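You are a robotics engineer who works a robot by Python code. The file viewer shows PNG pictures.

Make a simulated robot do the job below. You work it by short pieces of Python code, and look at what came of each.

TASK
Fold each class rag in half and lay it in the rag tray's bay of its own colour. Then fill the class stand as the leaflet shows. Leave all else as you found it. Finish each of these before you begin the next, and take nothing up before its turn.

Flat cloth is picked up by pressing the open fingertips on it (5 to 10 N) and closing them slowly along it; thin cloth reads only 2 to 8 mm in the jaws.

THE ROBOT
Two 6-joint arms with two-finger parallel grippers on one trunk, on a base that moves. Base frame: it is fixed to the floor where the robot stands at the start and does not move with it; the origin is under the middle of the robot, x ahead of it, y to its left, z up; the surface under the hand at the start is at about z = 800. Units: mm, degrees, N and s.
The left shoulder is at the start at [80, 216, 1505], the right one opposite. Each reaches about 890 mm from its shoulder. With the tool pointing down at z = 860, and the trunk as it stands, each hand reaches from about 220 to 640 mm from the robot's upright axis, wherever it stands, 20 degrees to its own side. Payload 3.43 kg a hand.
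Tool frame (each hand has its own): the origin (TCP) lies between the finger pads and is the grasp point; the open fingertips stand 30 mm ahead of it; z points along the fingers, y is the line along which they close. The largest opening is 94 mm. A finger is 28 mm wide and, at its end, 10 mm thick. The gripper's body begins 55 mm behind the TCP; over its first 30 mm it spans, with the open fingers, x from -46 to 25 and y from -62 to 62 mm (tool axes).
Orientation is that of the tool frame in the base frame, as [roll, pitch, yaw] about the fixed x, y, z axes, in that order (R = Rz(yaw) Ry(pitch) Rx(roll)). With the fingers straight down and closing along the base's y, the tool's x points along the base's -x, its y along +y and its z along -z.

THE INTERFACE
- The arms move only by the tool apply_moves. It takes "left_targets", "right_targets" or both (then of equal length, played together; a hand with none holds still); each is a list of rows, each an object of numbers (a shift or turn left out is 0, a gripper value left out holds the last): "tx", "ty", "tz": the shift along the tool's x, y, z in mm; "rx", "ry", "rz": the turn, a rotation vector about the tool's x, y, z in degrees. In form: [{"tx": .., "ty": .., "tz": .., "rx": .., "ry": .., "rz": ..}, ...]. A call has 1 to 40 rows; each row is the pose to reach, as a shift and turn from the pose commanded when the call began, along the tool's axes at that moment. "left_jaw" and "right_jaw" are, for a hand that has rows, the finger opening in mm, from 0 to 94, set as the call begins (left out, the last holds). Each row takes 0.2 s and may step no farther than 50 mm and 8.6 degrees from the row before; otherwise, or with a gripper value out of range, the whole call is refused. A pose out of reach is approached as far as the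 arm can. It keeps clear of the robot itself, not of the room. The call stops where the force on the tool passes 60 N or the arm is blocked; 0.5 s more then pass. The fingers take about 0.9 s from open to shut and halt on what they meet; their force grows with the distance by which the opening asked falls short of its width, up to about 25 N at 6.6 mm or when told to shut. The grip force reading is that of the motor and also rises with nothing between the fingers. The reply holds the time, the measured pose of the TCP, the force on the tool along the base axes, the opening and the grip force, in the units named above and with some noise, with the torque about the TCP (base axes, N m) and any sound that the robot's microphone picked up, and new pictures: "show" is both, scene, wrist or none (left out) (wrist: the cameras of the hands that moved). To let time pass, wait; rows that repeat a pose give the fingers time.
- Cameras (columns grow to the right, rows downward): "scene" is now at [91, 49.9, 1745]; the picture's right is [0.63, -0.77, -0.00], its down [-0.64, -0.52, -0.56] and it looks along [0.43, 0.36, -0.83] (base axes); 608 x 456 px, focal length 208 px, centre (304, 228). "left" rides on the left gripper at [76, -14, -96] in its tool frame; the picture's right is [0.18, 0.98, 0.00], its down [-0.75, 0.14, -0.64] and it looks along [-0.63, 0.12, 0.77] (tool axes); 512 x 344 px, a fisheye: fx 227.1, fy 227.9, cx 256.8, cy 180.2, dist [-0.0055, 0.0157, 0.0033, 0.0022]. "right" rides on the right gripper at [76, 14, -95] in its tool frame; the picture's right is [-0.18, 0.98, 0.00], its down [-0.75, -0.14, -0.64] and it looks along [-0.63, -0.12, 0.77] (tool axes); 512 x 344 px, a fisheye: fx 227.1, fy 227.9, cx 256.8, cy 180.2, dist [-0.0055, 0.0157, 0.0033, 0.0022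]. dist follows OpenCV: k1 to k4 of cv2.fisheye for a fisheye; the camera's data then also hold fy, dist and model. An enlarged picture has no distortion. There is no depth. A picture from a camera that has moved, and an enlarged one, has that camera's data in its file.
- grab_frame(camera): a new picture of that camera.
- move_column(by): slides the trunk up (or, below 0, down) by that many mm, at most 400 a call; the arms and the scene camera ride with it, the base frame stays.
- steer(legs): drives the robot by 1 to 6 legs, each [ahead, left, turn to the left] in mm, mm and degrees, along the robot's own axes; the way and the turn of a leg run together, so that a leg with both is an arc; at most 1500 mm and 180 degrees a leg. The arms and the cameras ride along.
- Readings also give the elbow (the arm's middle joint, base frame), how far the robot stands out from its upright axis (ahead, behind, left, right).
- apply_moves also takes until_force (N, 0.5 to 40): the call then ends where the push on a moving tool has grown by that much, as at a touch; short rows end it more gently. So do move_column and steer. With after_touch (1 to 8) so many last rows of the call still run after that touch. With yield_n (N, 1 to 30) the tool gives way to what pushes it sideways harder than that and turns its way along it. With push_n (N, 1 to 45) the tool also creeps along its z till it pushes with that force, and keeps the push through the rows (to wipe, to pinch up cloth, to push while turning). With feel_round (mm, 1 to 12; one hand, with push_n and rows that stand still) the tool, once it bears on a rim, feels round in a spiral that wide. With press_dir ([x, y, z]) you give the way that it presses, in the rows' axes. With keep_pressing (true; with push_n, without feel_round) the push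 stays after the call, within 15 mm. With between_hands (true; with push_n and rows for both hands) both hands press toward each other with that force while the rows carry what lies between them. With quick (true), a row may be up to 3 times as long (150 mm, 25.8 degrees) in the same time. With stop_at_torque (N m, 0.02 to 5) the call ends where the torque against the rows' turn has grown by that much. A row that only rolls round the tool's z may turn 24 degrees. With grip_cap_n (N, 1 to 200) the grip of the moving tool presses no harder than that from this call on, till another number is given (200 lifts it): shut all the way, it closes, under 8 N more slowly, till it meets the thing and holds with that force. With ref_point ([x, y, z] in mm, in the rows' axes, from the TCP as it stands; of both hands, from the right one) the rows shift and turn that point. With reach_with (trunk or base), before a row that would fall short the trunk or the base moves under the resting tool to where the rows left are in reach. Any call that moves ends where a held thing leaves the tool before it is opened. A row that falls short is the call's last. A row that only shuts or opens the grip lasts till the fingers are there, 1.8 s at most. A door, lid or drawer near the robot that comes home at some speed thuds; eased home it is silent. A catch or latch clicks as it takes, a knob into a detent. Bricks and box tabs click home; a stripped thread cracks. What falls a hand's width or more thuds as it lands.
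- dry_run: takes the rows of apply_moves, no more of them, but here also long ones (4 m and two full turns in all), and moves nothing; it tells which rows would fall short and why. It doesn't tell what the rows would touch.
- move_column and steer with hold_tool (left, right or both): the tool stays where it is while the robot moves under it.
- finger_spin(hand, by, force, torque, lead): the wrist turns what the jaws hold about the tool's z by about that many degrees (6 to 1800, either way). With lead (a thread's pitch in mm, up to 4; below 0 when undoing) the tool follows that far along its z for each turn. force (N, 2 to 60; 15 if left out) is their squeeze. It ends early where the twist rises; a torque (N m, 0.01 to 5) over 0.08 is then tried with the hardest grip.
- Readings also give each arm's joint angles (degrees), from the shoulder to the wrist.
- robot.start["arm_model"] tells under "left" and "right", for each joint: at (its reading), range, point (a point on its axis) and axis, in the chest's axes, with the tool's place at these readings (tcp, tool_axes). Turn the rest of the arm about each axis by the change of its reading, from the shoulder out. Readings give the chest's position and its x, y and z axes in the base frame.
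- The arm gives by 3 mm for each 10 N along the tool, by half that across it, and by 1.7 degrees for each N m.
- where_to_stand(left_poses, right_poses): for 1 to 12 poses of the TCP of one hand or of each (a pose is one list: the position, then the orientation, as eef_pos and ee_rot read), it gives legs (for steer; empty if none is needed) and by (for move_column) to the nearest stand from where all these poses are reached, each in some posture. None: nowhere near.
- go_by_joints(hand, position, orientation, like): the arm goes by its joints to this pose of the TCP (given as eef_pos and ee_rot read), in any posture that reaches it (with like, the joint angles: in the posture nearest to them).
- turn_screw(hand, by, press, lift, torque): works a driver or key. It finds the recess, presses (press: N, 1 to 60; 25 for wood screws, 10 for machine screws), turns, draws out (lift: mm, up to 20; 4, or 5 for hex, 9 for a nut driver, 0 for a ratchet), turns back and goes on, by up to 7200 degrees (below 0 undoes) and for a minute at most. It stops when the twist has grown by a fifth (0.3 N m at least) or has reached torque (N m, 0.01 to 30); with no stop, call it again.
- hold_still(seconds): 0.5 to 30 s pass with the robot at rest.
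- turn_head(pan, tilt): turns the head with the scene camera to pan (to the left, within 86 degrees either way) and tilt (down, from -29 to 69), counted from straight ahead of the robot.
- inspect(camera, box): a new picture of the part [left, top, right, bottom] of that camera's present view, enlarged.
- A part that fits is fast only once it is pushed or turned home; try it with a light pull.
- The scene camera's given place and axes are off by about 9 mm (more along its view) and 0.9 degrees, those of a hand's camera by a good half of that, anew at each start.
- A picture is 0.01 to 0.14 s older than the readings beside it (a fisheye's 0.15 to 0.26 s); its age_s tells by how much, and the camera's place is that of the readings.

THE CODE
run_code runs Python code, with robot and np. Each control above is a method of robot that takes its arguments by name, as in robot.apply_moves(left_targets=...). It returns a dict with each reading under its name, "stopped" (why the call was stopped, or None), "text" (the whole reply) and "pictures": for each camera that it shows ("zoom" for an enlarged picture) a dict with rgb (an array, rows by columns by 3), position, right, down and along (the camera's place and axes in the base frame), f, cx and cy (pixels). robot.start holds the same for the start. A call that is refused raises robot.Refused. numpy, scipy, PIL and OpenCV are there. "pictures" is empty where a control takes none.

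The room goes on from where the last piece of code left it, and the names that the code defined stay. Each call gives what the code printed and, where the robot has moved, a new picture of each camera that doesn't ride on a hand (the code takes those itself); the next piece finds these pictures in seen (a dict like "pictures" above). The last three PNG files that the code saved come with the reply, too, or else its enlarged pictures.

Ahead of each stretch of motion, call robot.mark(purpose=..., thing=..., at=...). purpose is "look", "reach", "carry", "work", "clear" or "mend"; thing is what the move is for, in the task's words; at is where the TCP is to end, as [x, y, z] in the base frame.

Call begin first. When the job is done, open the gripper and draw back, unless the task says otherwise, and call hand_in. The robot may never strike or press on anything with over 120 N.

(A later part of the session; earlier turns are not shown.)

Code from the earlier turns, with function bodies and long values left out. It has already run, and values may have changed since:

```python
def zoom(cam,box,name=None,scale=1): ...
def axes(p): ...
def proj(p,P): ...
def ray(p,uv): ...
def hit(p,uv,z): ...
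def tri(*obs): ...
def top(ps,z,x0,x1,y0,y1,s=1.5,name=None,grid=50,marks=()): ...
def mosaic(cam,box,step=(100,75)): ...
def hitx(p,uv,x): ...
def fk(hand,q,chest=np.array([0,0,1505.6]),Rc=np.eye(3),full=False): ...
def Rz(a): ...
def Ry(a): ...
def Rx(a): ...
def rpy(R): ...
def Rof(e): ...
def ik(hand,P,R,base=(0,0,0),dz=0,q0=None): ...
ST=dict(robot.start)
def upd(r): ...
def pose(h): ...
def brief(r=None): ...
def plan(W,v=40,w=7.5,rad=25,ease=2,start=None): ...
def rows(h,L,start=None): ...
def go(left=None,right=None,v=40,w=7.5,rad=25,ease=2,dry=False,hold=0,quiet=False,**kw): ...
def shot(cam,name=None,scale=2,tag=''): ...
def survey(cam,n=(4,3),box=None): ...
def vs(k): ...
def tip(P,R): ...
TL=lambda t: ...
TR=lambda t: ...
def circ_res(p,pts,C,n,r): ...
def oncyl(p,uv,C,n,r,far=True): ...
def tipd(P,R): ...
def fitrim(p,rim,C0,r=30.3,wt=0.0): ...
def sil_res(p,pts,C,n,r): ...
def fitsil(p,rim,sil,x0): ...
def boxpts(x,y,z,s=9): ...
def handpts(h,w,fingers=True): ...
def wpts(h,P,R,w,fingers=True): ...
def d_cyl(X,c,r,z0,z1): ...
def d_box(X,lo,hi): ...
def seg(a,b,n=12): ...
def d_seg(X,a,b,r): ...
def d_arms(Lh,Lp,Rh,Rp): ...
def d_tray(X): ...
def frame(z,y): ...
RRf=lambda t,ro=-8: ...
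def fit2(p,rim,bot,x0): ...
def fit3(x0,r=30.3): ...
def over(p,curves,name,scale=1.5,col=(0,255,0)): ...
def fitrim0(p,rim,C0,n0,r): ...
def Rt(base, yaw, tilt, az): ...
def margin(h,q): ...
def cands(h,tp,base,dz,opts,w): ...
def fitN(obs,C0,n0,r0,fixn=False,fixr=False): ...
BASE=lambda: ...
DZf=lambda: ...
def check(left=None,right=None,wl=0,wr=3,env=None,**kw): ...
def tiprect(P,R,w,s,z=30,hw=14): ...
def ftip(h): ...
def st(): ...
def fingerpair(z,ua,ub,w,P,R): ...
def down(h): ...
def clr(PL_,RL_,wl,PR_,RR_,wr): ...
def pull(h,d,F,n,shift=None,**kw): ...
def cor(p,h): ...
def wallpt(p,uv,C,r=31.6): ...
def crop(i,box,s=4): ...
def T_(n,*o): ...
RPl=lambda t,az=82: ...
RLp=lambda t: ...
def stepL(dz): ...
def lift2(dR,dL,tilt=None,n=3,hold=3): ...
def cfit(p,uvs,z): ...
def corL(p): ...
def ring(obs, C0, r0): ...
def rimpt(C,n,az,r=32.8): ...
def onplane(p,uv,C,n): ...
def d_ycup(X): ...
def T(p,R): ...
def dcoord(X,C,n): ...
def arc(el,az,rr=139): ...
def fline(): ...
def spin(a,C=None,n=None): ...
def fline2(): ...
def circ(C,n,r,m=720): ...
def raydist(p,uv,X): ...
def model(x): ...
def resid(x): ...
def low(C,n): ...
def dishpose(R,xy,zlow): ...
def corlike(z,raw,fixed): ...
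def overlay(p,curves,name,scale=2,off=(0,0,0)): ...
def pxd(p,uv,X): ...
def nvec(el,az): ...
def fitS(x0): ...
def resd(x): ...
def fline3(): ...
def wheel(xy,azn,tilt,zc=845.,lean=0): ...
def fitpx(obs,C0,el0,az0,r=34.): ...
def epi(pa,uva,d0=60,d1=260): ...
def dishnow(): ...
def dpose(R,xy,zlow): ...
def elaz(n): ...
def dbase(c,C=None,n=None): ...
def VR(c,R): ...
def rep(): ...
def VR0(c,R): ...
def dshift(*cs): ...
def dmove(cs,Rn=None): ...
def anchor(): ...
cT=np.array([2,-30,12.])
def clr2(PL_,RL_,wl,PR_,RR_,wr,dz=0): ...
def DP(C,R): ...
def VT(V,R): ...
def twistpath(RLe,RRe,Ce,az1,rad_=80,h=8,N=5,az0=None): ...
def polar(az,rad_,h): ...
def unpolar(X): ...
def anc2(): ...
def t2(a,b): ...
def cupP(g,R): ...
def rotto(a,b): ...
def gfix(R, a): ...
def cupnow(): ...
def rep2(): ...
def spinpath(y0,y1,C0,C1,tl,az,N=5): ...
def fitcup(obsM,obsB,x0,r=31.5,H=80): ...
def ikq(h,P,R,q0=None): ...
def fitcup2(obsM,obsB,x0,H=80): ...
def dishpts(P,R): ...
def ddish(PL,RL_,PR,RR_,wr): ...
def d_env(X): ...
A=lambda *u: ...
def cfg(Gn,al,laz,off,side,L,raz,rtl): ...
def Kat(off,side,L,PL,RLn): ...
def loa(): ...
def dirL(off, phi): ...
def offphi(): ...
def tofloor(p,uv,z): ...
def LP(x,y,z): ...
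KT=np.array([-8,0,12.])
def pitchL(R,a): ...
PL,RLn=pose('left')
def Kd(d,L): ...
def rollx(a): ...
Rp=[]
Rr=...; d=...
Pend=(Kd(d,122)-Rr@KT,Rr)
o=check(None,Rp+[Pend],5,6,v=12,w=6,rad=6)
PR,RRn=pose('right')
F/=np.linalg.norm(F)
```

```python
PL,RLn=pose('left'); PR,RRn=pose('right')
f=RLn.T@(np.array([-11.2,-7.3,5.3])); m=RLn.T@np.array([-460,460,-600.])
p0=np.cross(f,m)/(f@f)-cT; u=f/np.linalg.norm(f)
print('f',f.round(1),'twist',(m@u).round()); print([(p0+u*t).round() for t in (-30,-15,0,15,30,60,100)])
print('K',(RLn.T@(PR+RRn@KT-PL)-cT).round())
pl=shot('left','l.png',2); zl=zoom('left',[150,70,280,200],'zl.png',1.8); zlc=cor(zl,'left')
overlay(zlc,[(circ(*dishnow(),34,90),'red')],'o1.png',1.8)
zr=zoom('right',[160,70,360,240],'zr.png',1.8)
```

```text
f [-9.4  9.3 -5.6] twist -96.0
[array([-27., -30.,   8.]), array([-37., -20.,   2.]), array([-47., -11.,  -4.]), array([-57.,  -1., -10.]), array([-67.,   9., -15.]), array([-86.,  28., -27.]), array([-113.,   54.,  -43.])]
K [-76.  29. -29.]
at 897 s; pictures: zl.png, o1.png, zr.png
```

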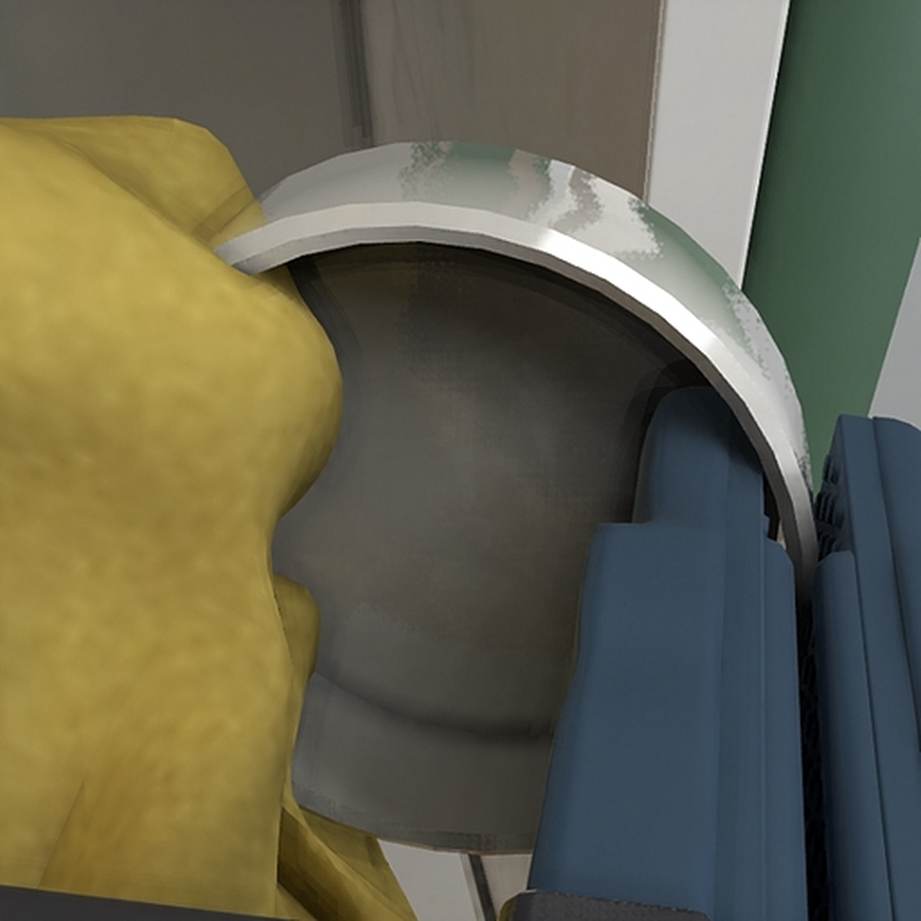

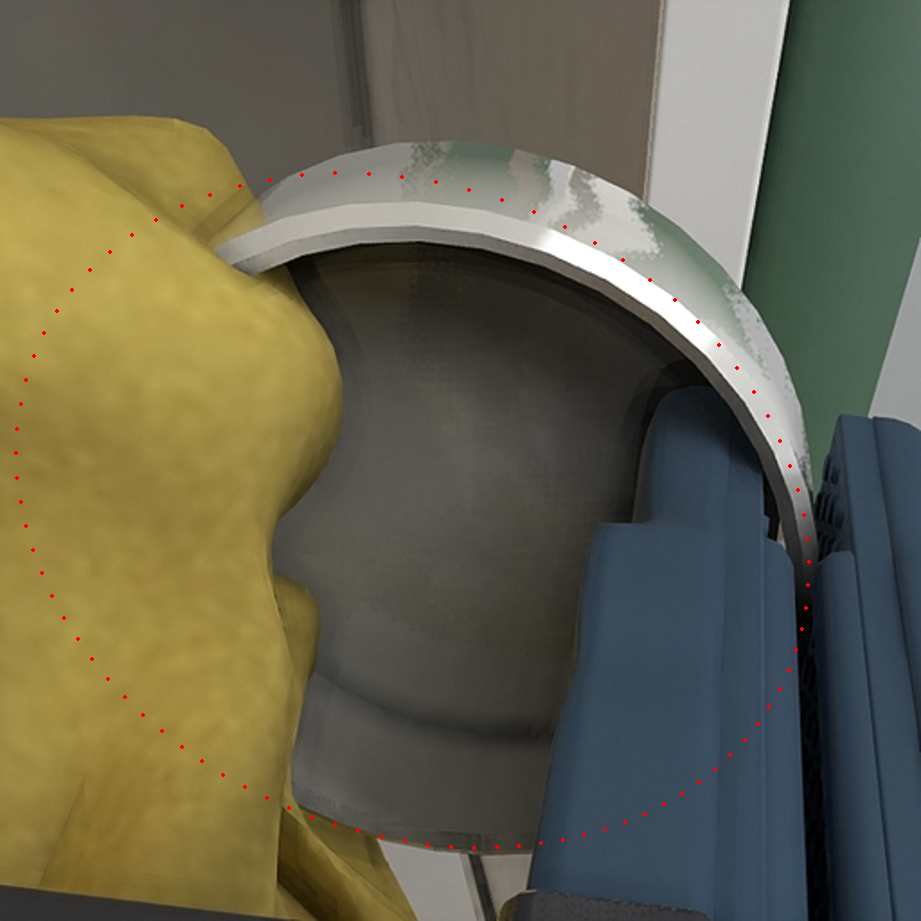

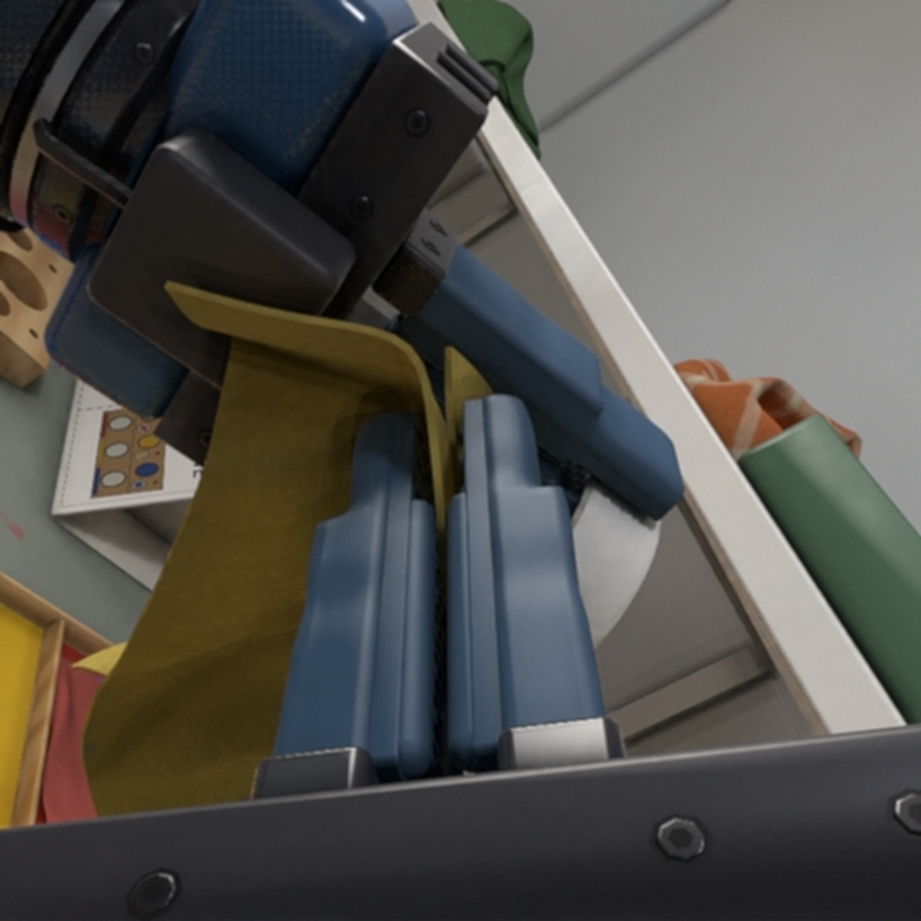

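```python
cT=np.array([-1,-29.5,12.]); ET=cT+np.array([0,-27,13.])
PL,RLn=pose('left'); PR,RRn=pose('right'); E0=PL+RLn@ET
Rp=[]
for d,a,L in (((-75,20,-55),-25,99),((-62,-14,-68),-48,96),((-42,-38,-76),-62,94)):
    K=Kd(d,L); Rr=rollx(a); Rp.append((K-Rr@KT,Rr))
Pend=(Kd(d,135)-Rr@KT,Rr)
o=check(None,Rp+[Pend],5,6,v=14,w=7,rad=6)
assert o[:,3:].min()>-1 and o[:,2].min()>9 and o[:,:2].min()>15
robot.mark(purpose='mend',thing='yellow rag caught in the dish',at=[float(x) for x in Pend[0]])
r=go(None,Rp,v=14,w=7,rad=6,quiet=True); st(); print(offphi())
r=go(None,[Pend],v=4,ease=0,until_force=6,quiet=True); st(); print(offphi())
pl=shot('left','l.png',2); zl=zoom('left',[120,50,240,170],'zl.png',1.8); zs=zoom('scene',[395,205,455,265],'zs.png',1.5)
```

```text
rows 14 min envL,envR,arms,-ikL,-ikR [ 83. 127.  13.  -0.  -0.] at [0 0 4 0 3]
t 899.8 None | L tip [ 510.5 -124.6 1264.7] F [-1.4, 0.2, -2.2] w 5.6 | R tip [ 461.1 -116.9 1142.8] F [1.0, 0.1, 1.8] w 6.4
(np.float64(91.0), 36, 50)
t 901.4 stopped in row 5 (right hand): the force on the tool changed by as much as was asked; the commanded pose now lies on the row's line, as far along as the tool got | L tip [ 507.5 -125.6 1260.2] F [-0.6, -1.4, -2.0] w 5.5 | R tip [ 452.3 -120.1 1133.9] F [1.4, 0.6, 0.5] w 6.4
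(np.float64(97.7), 37, 50)
at 902 s; pictures: scene, l.png, zl.png, zs.png
```

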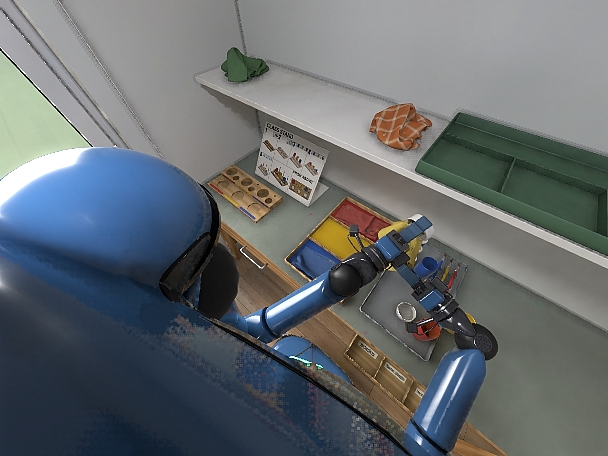

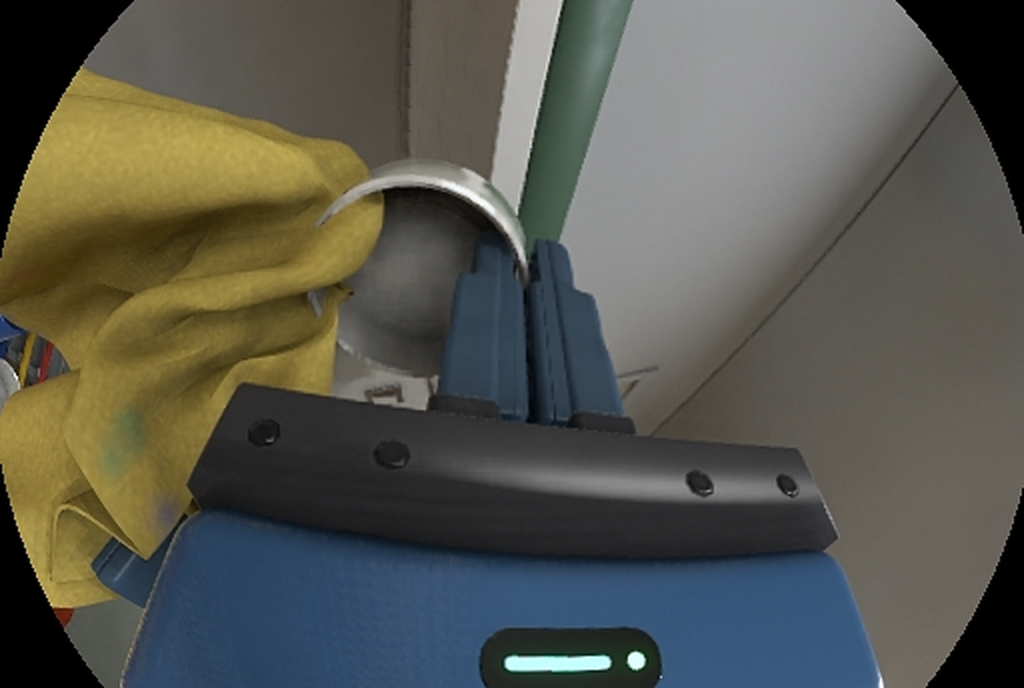

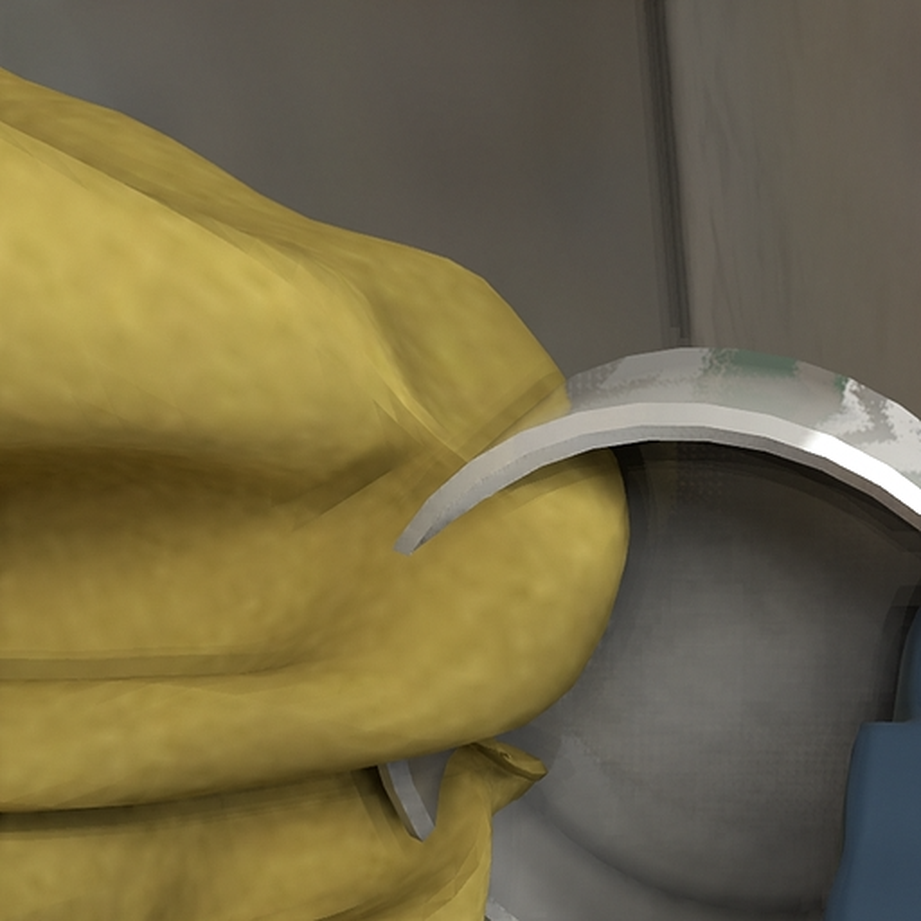

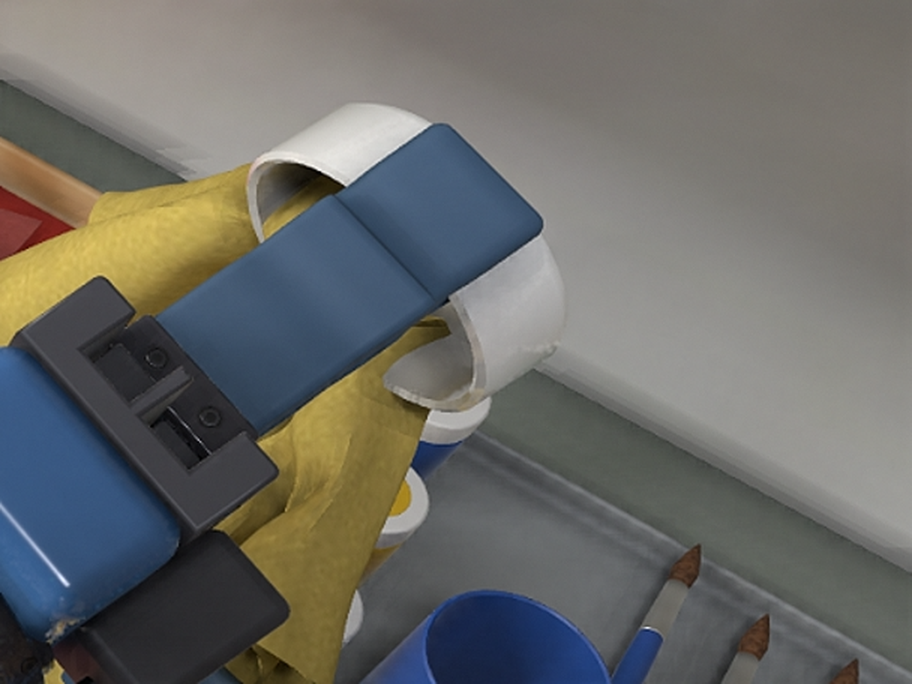

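```python
PL,RLn=pose('left'); PR,RRn=pose('right'); E0=PL+RLn@ET
Rp=[]
for d,a,L in (((-44,-34,-77),2,107),((-57,-14,-74),10,108),((-68,6,-66),24,109),((-73,26,-54),42,110)):
    K=Kd(d,L); Rr=rollx(a); Rp.append((K-Rr@KT,Rr)); print([clr(PL,RLn,5,Kd(d,l)-Rr@KT,Rr,6)['arms'] for l in (100,110)])
o=check(None,Rp,5,6,v=8,w=5,rad=5)
assert o[:,3:].min()>-1 and o[:,2].min()>7 and o[:,:2].min()>15
robot.mark(purpose='mend',thing='yellow rag caught in the dish',at=[float(x) for x in Rp[-1][0]])
r=go(None,Rp,v=8,w=5,rad=5,quiet=True,hold=3); st(); print(offphi())
def line():
    PL,RLn=pose('left'); PR,RRn=pose('right'); FL=np.array(ST.get('left_mean force',ST['left_wrist_force'])); FR=np.array(ST.get('right_mean force',ST['right_wrist_force']))
    f=RLn.T@((FL+[0,0,0.7]-FR)/2); m=RLn.T@(np.array(ST['left_ft_torque'])*1000); u=f/np.linalg.norm(f); p0=np.cross(f,m)/(f@f)-cT
    K=RLn.T@(PR+RRn@KT-PL)-cT; g=np.array([0,-27,13.])
    print('f',f.round(1),'torque line nearest G',(p0+u*((g-p0)@u)).round(),'K line',(K+u*((g-K)@u)).round(),'K',K.round())
line()
pl=shot('left','l.png',2); zl=zoom('left',[120,70,260,210],'zl.png',1.8); zs=zoom('scene',[395,205,455,265],'zs.png',1.5)
```

```text
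[19, 23]
[18, 24]
[19, 21]
[15, 20]
rows 14 min envL,envR,arms,-ikL,-ikR [ 86. 152.  16.  -0.  -0.] at [ 0 13 10  0  0]
t 905.9 None | L tip [ 507.1 -125.6 1262.2] F [-2.1, -1.3, -0.6] w 5.5 | R tip [ 426.2 -162.4 1201. ] F [2.9, 1.6, -0.2] w 6.4
(np.float64(109.0), 53, 108)
f [-2.9  1.3 -1.7] torque line nearest G [ -3. -38.  10.] K line [  2. -40.  -0.] K [-83.  -0. -52.]
at 907 s; pictures: scene, l.png, zl.png, zs.png
```

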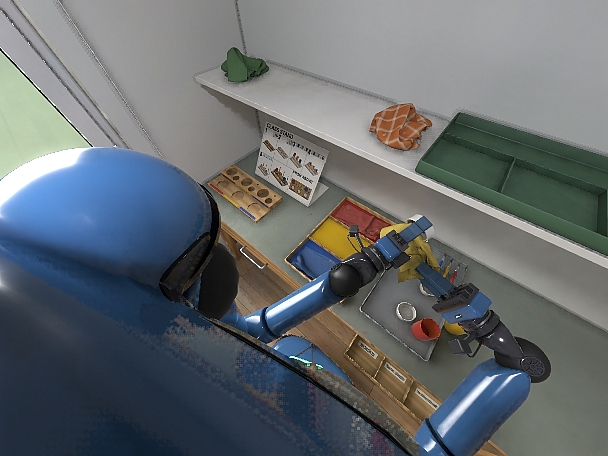

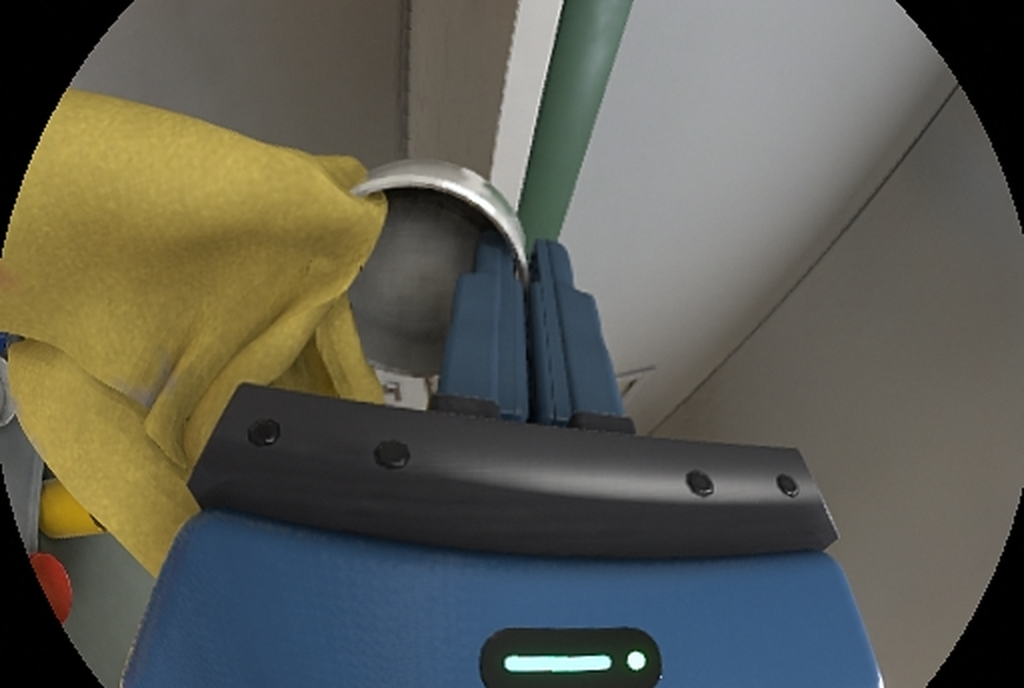

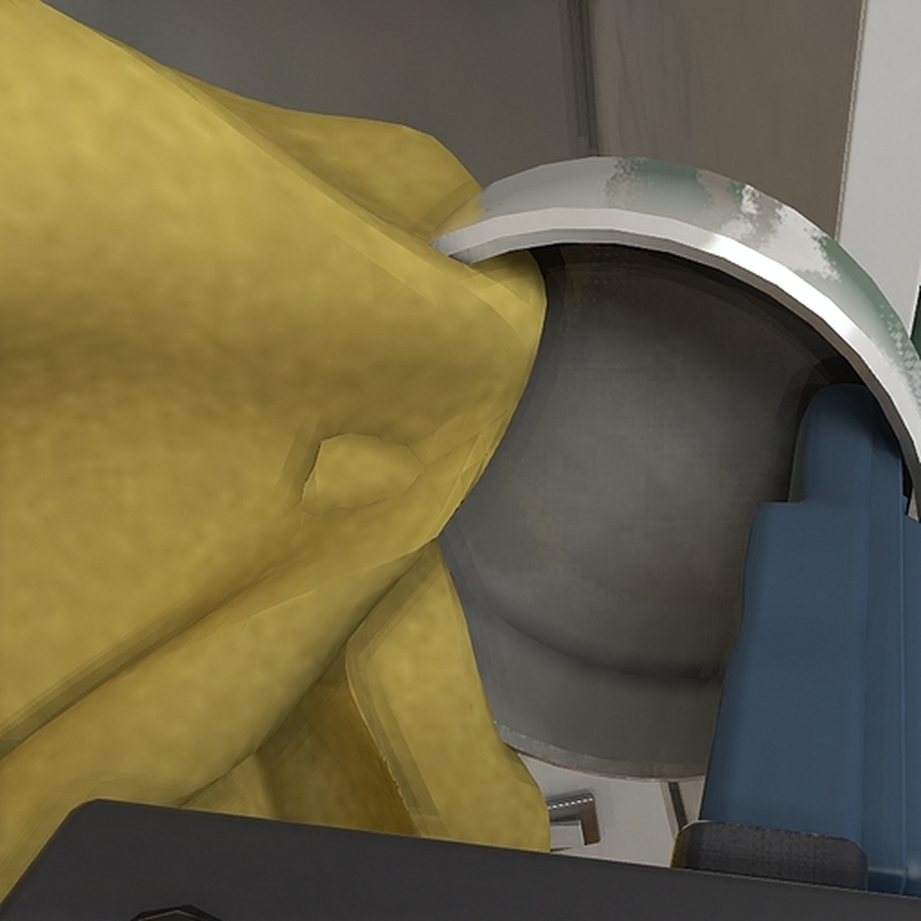

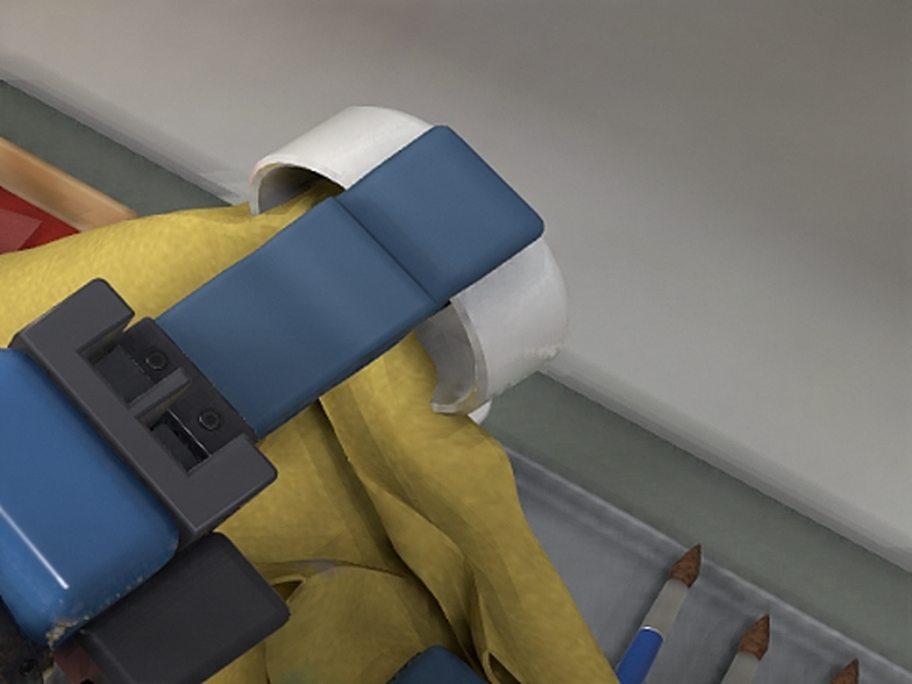

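```python
zlc=cor(zl,'left'); print('apex',[tofloor(zlc,np.array([440,540])/1.8,z) for z in (15,18,20)],'arc',[tofloor(zlc,np.array(u)/1.8,18) for u in ((480,605),(550,655),(640,680),(715,677))])
ET=cT+np.array([-15,-24,19.])
PL,RLn=pose('left'); PR,RRn=pose('right'); E0=PL+RLn@ET; print(offphi())
def Rfor(K,z):  # right tool along z, pads' plane containing the pull
    z=np.array(z,float); z/=np.linalg.norm(z); x=(K-E0)-z*((K-E0)@z); x/=np.linalg.norm(x); return np.c_[x,np.cross(z,x),z]
zR=RRn[:,2]; print(zR)
Rp=[]
for off,phi in ((38,70),(45,35),(70,22),(99,17)):
    K=E0+94*(RLn@dirL(off,phi)); Rr=Rfor(K,zR); Rp.append((K-Rr@KT,Rr)); print(K.round(),ikq('right',*Rp[-1]))
ud=RLn@dirL(99,17)
o=check(None,Rp+[(Rp[-1][0]+ud*70,Rr)],5,6,v=18,w=8,rad=10)
assert o[:,3:].min()>-1 and o[:,2].min()>9 and o[:,:2].min()>15
robot.mark(purpose='mend',thing='yellow rag caught in the dish',at=[float(x) for x in Rp[-1][0]])
r=go(None,Rp,v=18,w=8,rad=10,quiet=True); st(); print(offphi())
PR,RRn=pose('right')
r=go(None,[(PR+ud*70,RRn)],v=5,ease=0,until_force=27,quiet=True); st(); print(offphi()); line()
pl=shot('left','l.png',2); zl=zoom('left',[120,50,240,170],'zl.png',1.8)
```

```text
apex [array([ -9., -24.,  15.]), array([-11., -25.,  18.]), array([-12., -26.,  20.])] arc [array([-19., -21.,  18.]), array([-25., -12.,  18.]), array([-27.,  -1.,  18.]), array([-25.,   9.,  18.])]
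(np.float64(101.3), 46, 109)
[0.2 1.  0.1]
[ 447. -166. 1160.] (array([  2.,  -4.,   0., 116.,  90., -80., -13.]), 0.0)
[ 471. -152. 1132.] (array([ -0.,  -1.,   0., 107.,  91., -78., -42.]), 0.0)
[ 513. -158. 1119.] (array([  1.,   6.,   0.,  96.,  92., -79., -75.]), 0.0)
[ 558. -167. 1128.] (array([   2.,   14.,    0.,   88.,   92.,  -80., -106.]), 0.0)
rows 21 min envL,envR,arms,-ikL,-ikR [86. 99. 15. -0. -0.] at [ 0 20  1  0  4]
t 910.7 None | L tip [ 507.7 -125.7 1260.9] F [0.4, -0.2, -0.8] w 5.5 | R tip [ 565.8 -152.4 1122.9] F [0.1, 0.2, 1.1] w 6.1
(np.float64(92.9), 100, 19)
t 913.8 stopped in row 13 (right hand): the force on the tool changed by as much as was asked; the commanded pose now lies on the row's line, as far along as the tool got | L tip [ 511.7 -128.2 1249. ] F [0.3, 0.0, -2.4] w 5.5 | R tip [ 587.  -164.3 1080.9] F [-0.8, 0.3, -0.2] w 6.0
(np.float64(129.1), 103, 17)
f [-2.9  1.3 -1.8] torque line nearest G [14. -3.  7.] K line [ -66. -138.   40.] K [ -52. -144.   49.]
at 914 s; pictures: scene, l.png, zl.png
```

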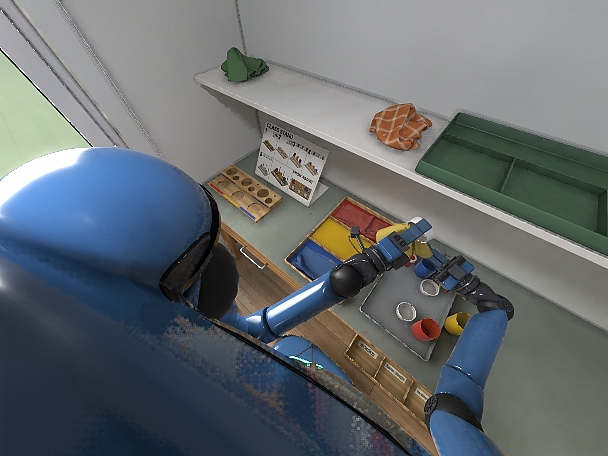

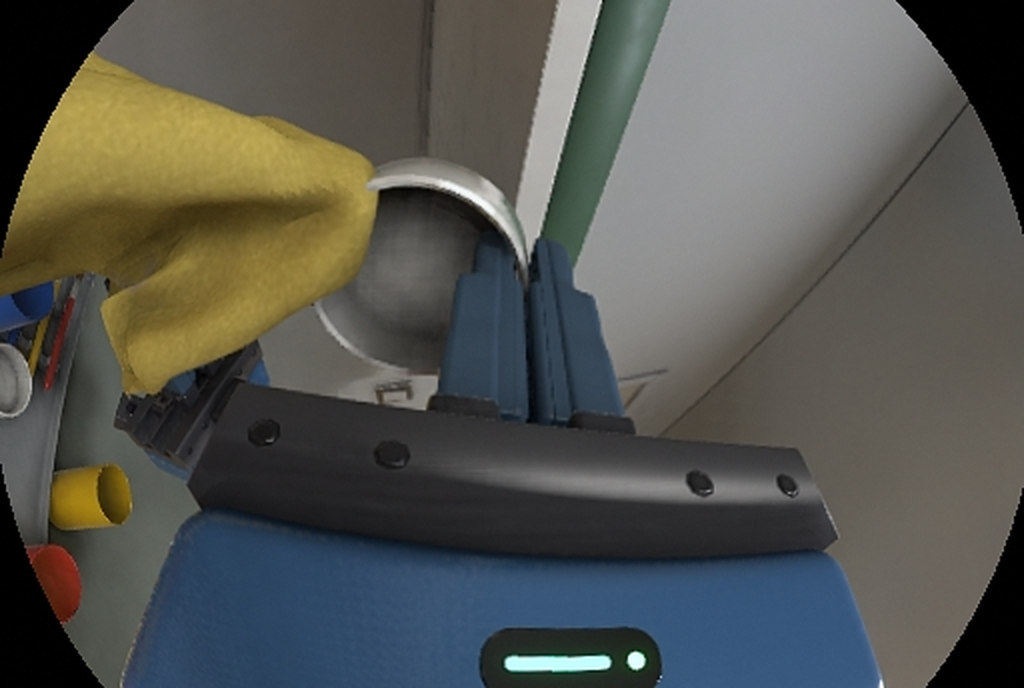

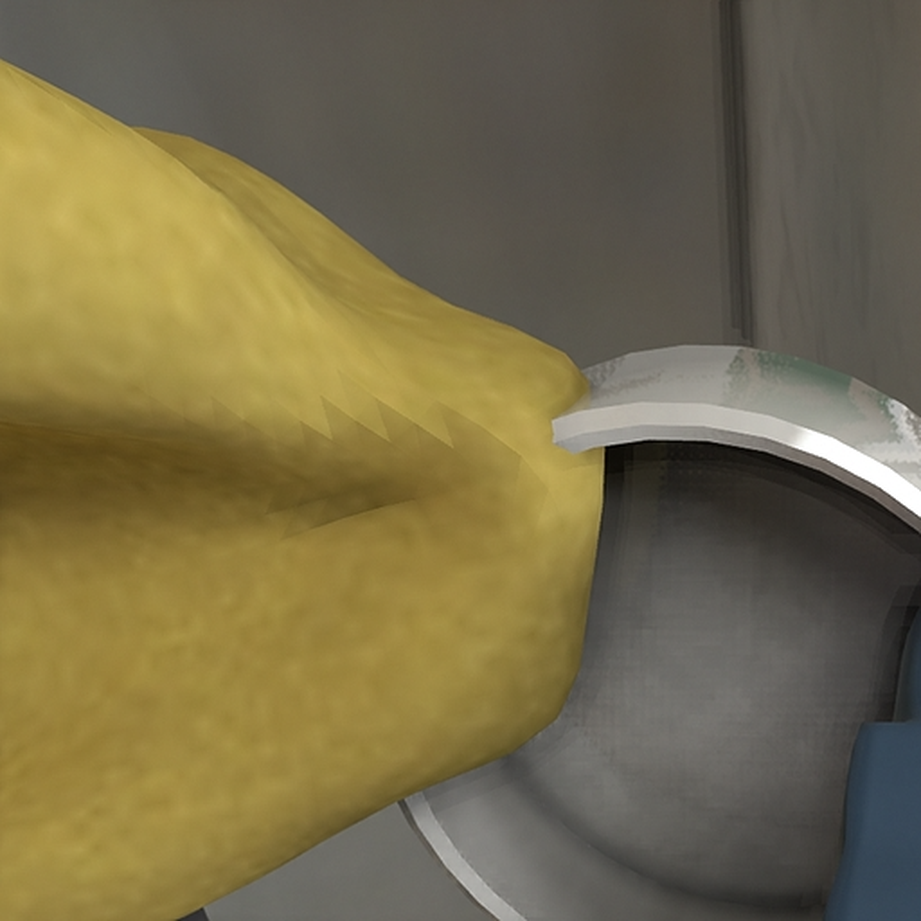

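```python
print(r['text'][-600:])
pr=shot('right','r.png',2); zs=zoom('scene',[395,205,455,265],'zs.png',1.5); zr=zoom('right',[160,70,360,240],'zr.png',1.8)
```

```text
joint angles: [3.8, 17.3, 0.0, 75.2, 93.7, -82.6, -115.5]
right_elbow: [224.5, -378.3, 1089.7]
right joints allow a turn about the tool's z of: [280.0, -50.0]
trunk travel left (down, up): [-754.0, 86.0]
robot x, y, heading: [2.0, -144.3, 0.1]
stands out: [623.0, 332.0, 324.0, 324.0]
chest position: [-0.1, -149.9, 1422.2]
chest axes: [[1.0, 0.0012, -0.0002], [-0.0012, 1.0, -0.0001], [0.0002, 0.0001, 1.0]]
head pan, tilt: [39.3, 55.8]
stopped in row 13 (right hand): the force on the tool changed by as much as was asked; the commanded pose now lies on the row's line, as far along as the tool got
at 916 s; pictures: r.png, zs.png, zr.png
```

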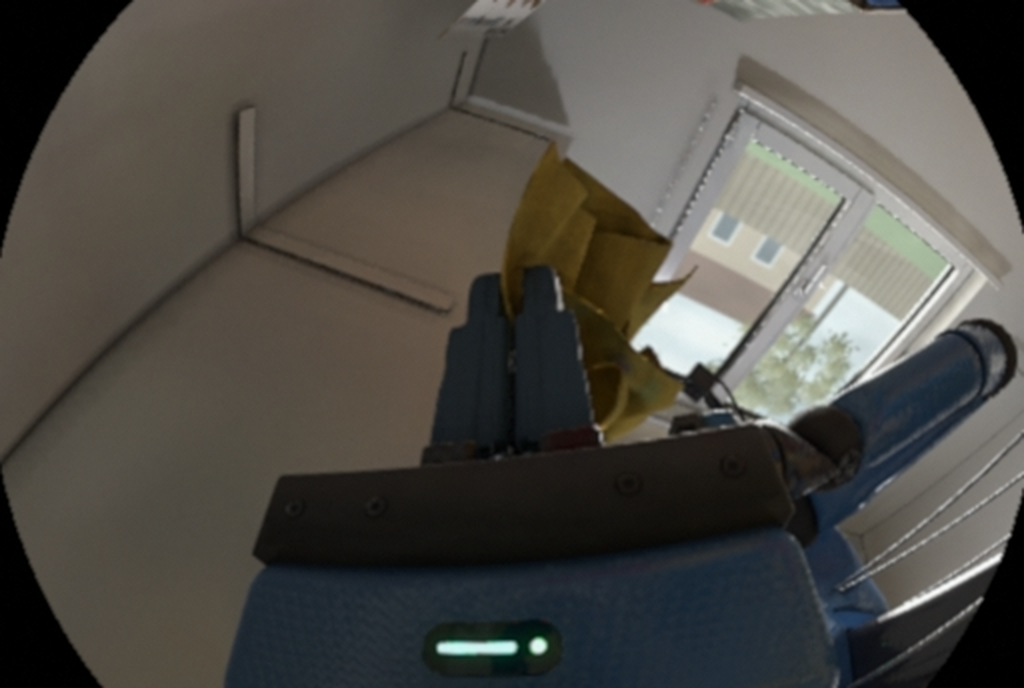

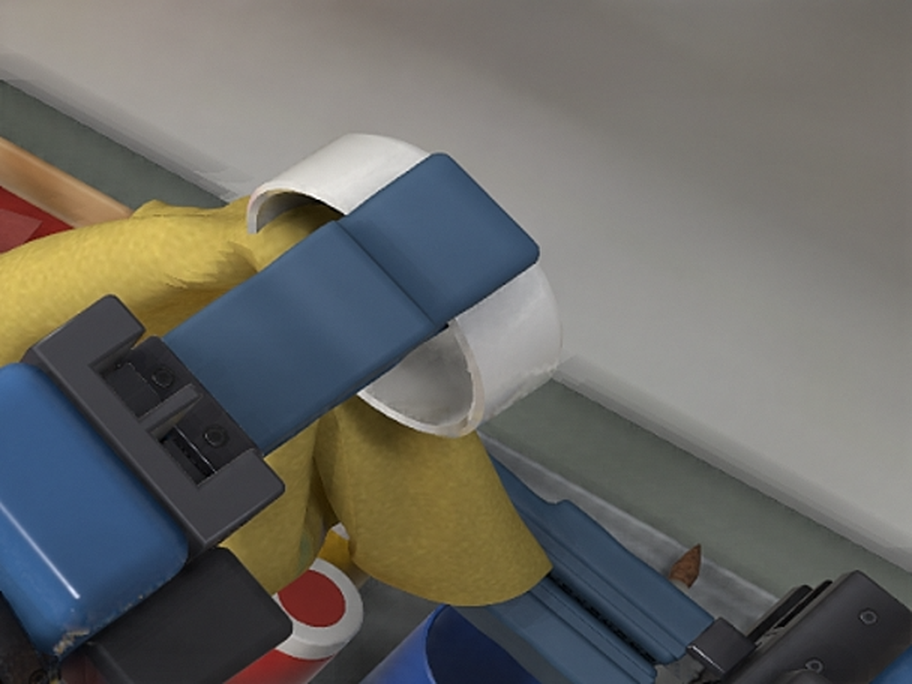

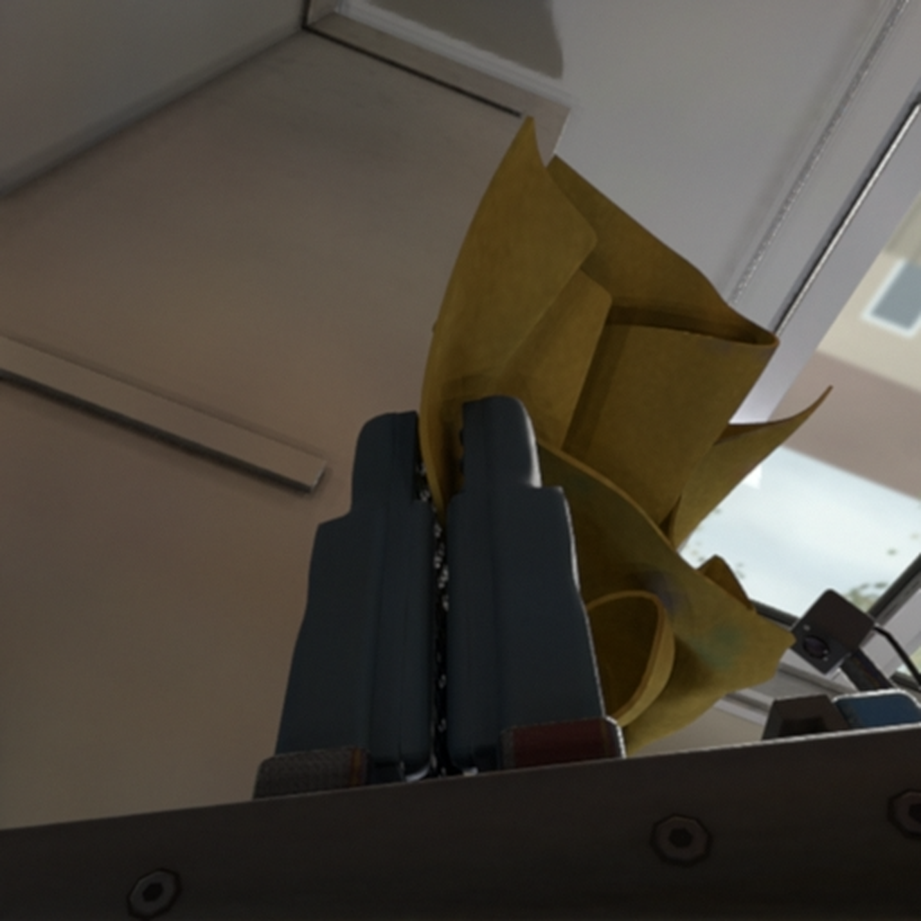

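```python
ET=cT+np.array([4,-28,11.])
PL,RLn=pose('left'); PR,RRn=pose('right'); E0=PL+RLn@ET; print(offphi())
Lp=[];Rp=[]; zR=RRn[:,2]; Es=E0.copy()
for off,phi,L,dz,a in ((82,22,136,12,2),(60,20,137,26,4),(40,22,138,40,6),(24,25,140,50,8)):
    E0=Es+[0,0,dz]; Rl=pitchL(RLn,a); Lp.append((E0-Rl@ET,Rl)); K=E0+L*(Rl@dirL(off,phi)); Rr=Rfor(K,zR); Rp.append((K-Rr@KT,Rr)); print(K.round())
ud=Rl@dirL(24,25)
o=check(Lp+[(Lp[-1][0]-ud*25,Rl)],Rp+[(Rp[-1][0]+ud*15,Rr)],5,6,v=18,w=7,rad=10)
assert o[:,3:].min()>-1 and o[:,2].min()>9 and o[:,:2].min()>15
robot.mark(purpose='mend',thing='yellow rag caught in the dish',at=[float(x) for x in Rp[-1][0]])
r=go(Lp,Rp,v=16,w=7,rad=10,quiet=True); st(); print(offphi())
pl=shot('left','l.png',2); zl=zoom('left',[120,50,240,170],'zl.png',1.8)
```

```text
(np.float64(134.2), 106, 26)
[ 537. -159. 1075.]
[ 496. -135. 1086.]
[ 458. -117. 1112.]
[ 433. -102. 1139.]
rows 15 min envL,envR,arms,-ikL,-ikR [69. 86. 36. -0. -0.] at [14  3 11  1  4]
t 919.2 None | L tip [ 502.  -125.5 1296.8] F [-4.8, 1.4, -4.8] w 5.6 | R tip [ 430.4  -84.7 1137.1] F [4.5, -1.3, 4.1] w 6.1
(np.float64(136.3), 25, 26)
at 920 s; pictures: scene, l.png, zl.png
```

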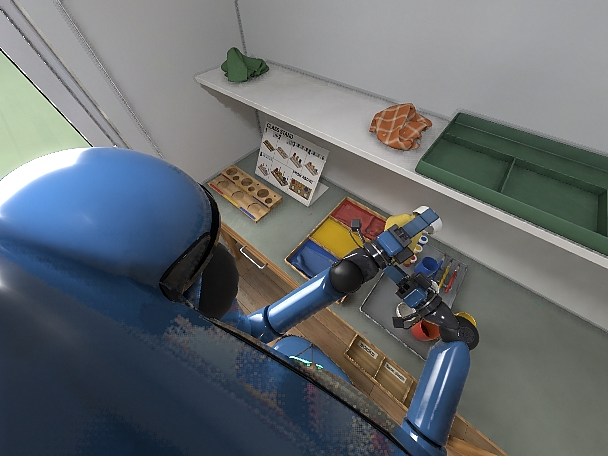

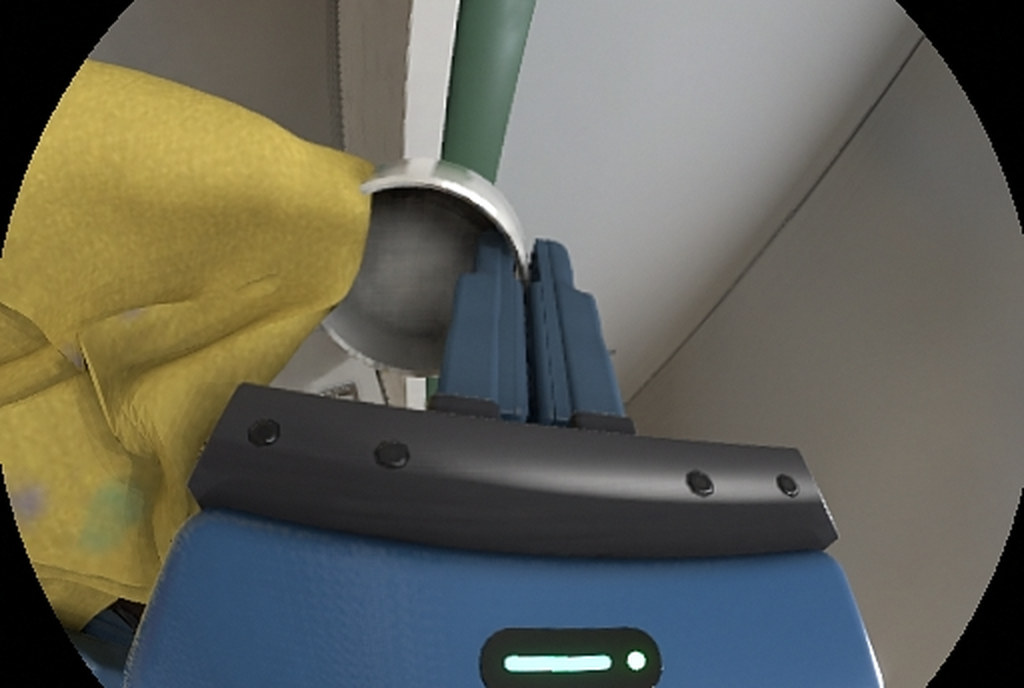

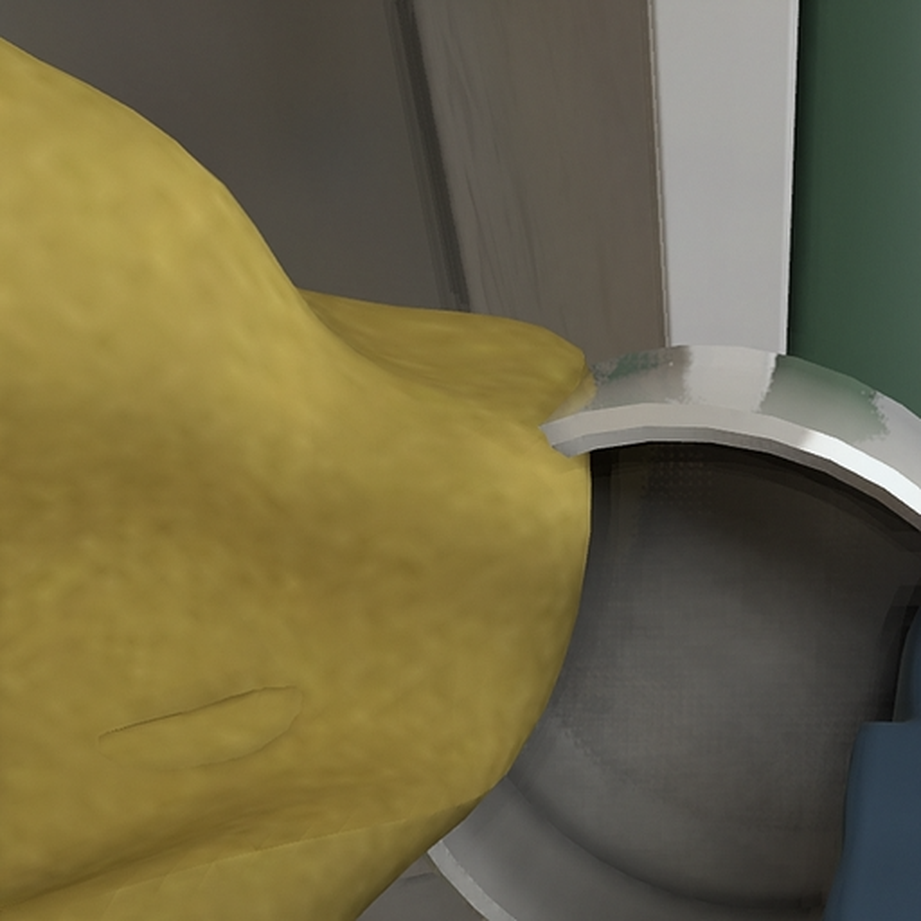

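```python
ET=cT+np.array([8,-28,18.])
PL,RLn=pose('left'); PR,RRn=pose('right'); Es=PL+RLn@ET; print(offphi())
Lp=[];Rp=[]
for off,phi,L,a in ((45,15,130,-4),(72,3,126,-10),(99,-6,124,-16)):
    E0=Es; Rl=pitchL(RLn,a); Lp.append((E0-Rl@ET,Rl)); K=E0+L*(Rl@dirL(off,phi)); Rr=Rfor(K,zR); Rp.append((K-Rr@KT,Rr)); print(K.round())
ud=Rl@dirL(99,-6)
o=check(Lp+[(Lp[-1][0]-ud*35,Rl)],Rp+[(Rp[-1][0]+ud*45,Rr)],5,6,v=18,w=7,rad=10)
assert o[:,3:].min()>-1 and o[:,2].min()>9 and o[:,:2].min()>15
robot.mark(purpose='mend',thing='yellow rag caught in the dish',at=[float(x) for x in Rp[-1][0]])
r=go(Lp,Rp,v=20,w=8,rad=10,quiet=True); st(); print(offphi())
PL,RLn=pose('left'); PR,RRn=pose('right')
r=go([(PL-ud*35,RLn)],[(PR+ud*40,RRn)],v=3,ease=0,until_force=29,quiet=True); st(); print(offphi())
pl=shot('left','l.png',2); zl=zoom('left',[120,50,240,170],'zl.png',1.8); pr=shot('right','r.png',2)
```

```text
(np.float64(143.4), 24, 29)
[ 475. -110. 1128.]
[ 526. -107. 1121.]
[ 574. -103. 1131.]
rows 14 min envL,envR,arms,-ikL,-ikR [ 78. 105.  32.  -0.  -0.] at [ 9  9  0  8 11]
t 922.1 None | L tip [ 519.  -131.2 1302.6] F [0.3, 1.6, -1.5] w 5.9 | R tip [ 580.3  -84.8 1126. ] F [-0.3, -0.2, 0.8] w 6.0
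(np.float64(123.7), 97, -6)
t 925.3 stopped in row 13 (left hand): the force on the tool changed by as much as was asked; the commanded pose now lies on the row's line, as far along as the tool got | L tip [ 514.  -135.  1312.9] F [3.9, 0.4, -8.3] w 5.8 | R tip [ 590.5  -80.7 1105.7] F [-3.0, -0.7, 7.8] w 6.1
(np.float64(159.0), 101, -7)
at 926 s; pictures: scene, l.png, zl.png, r.png
```

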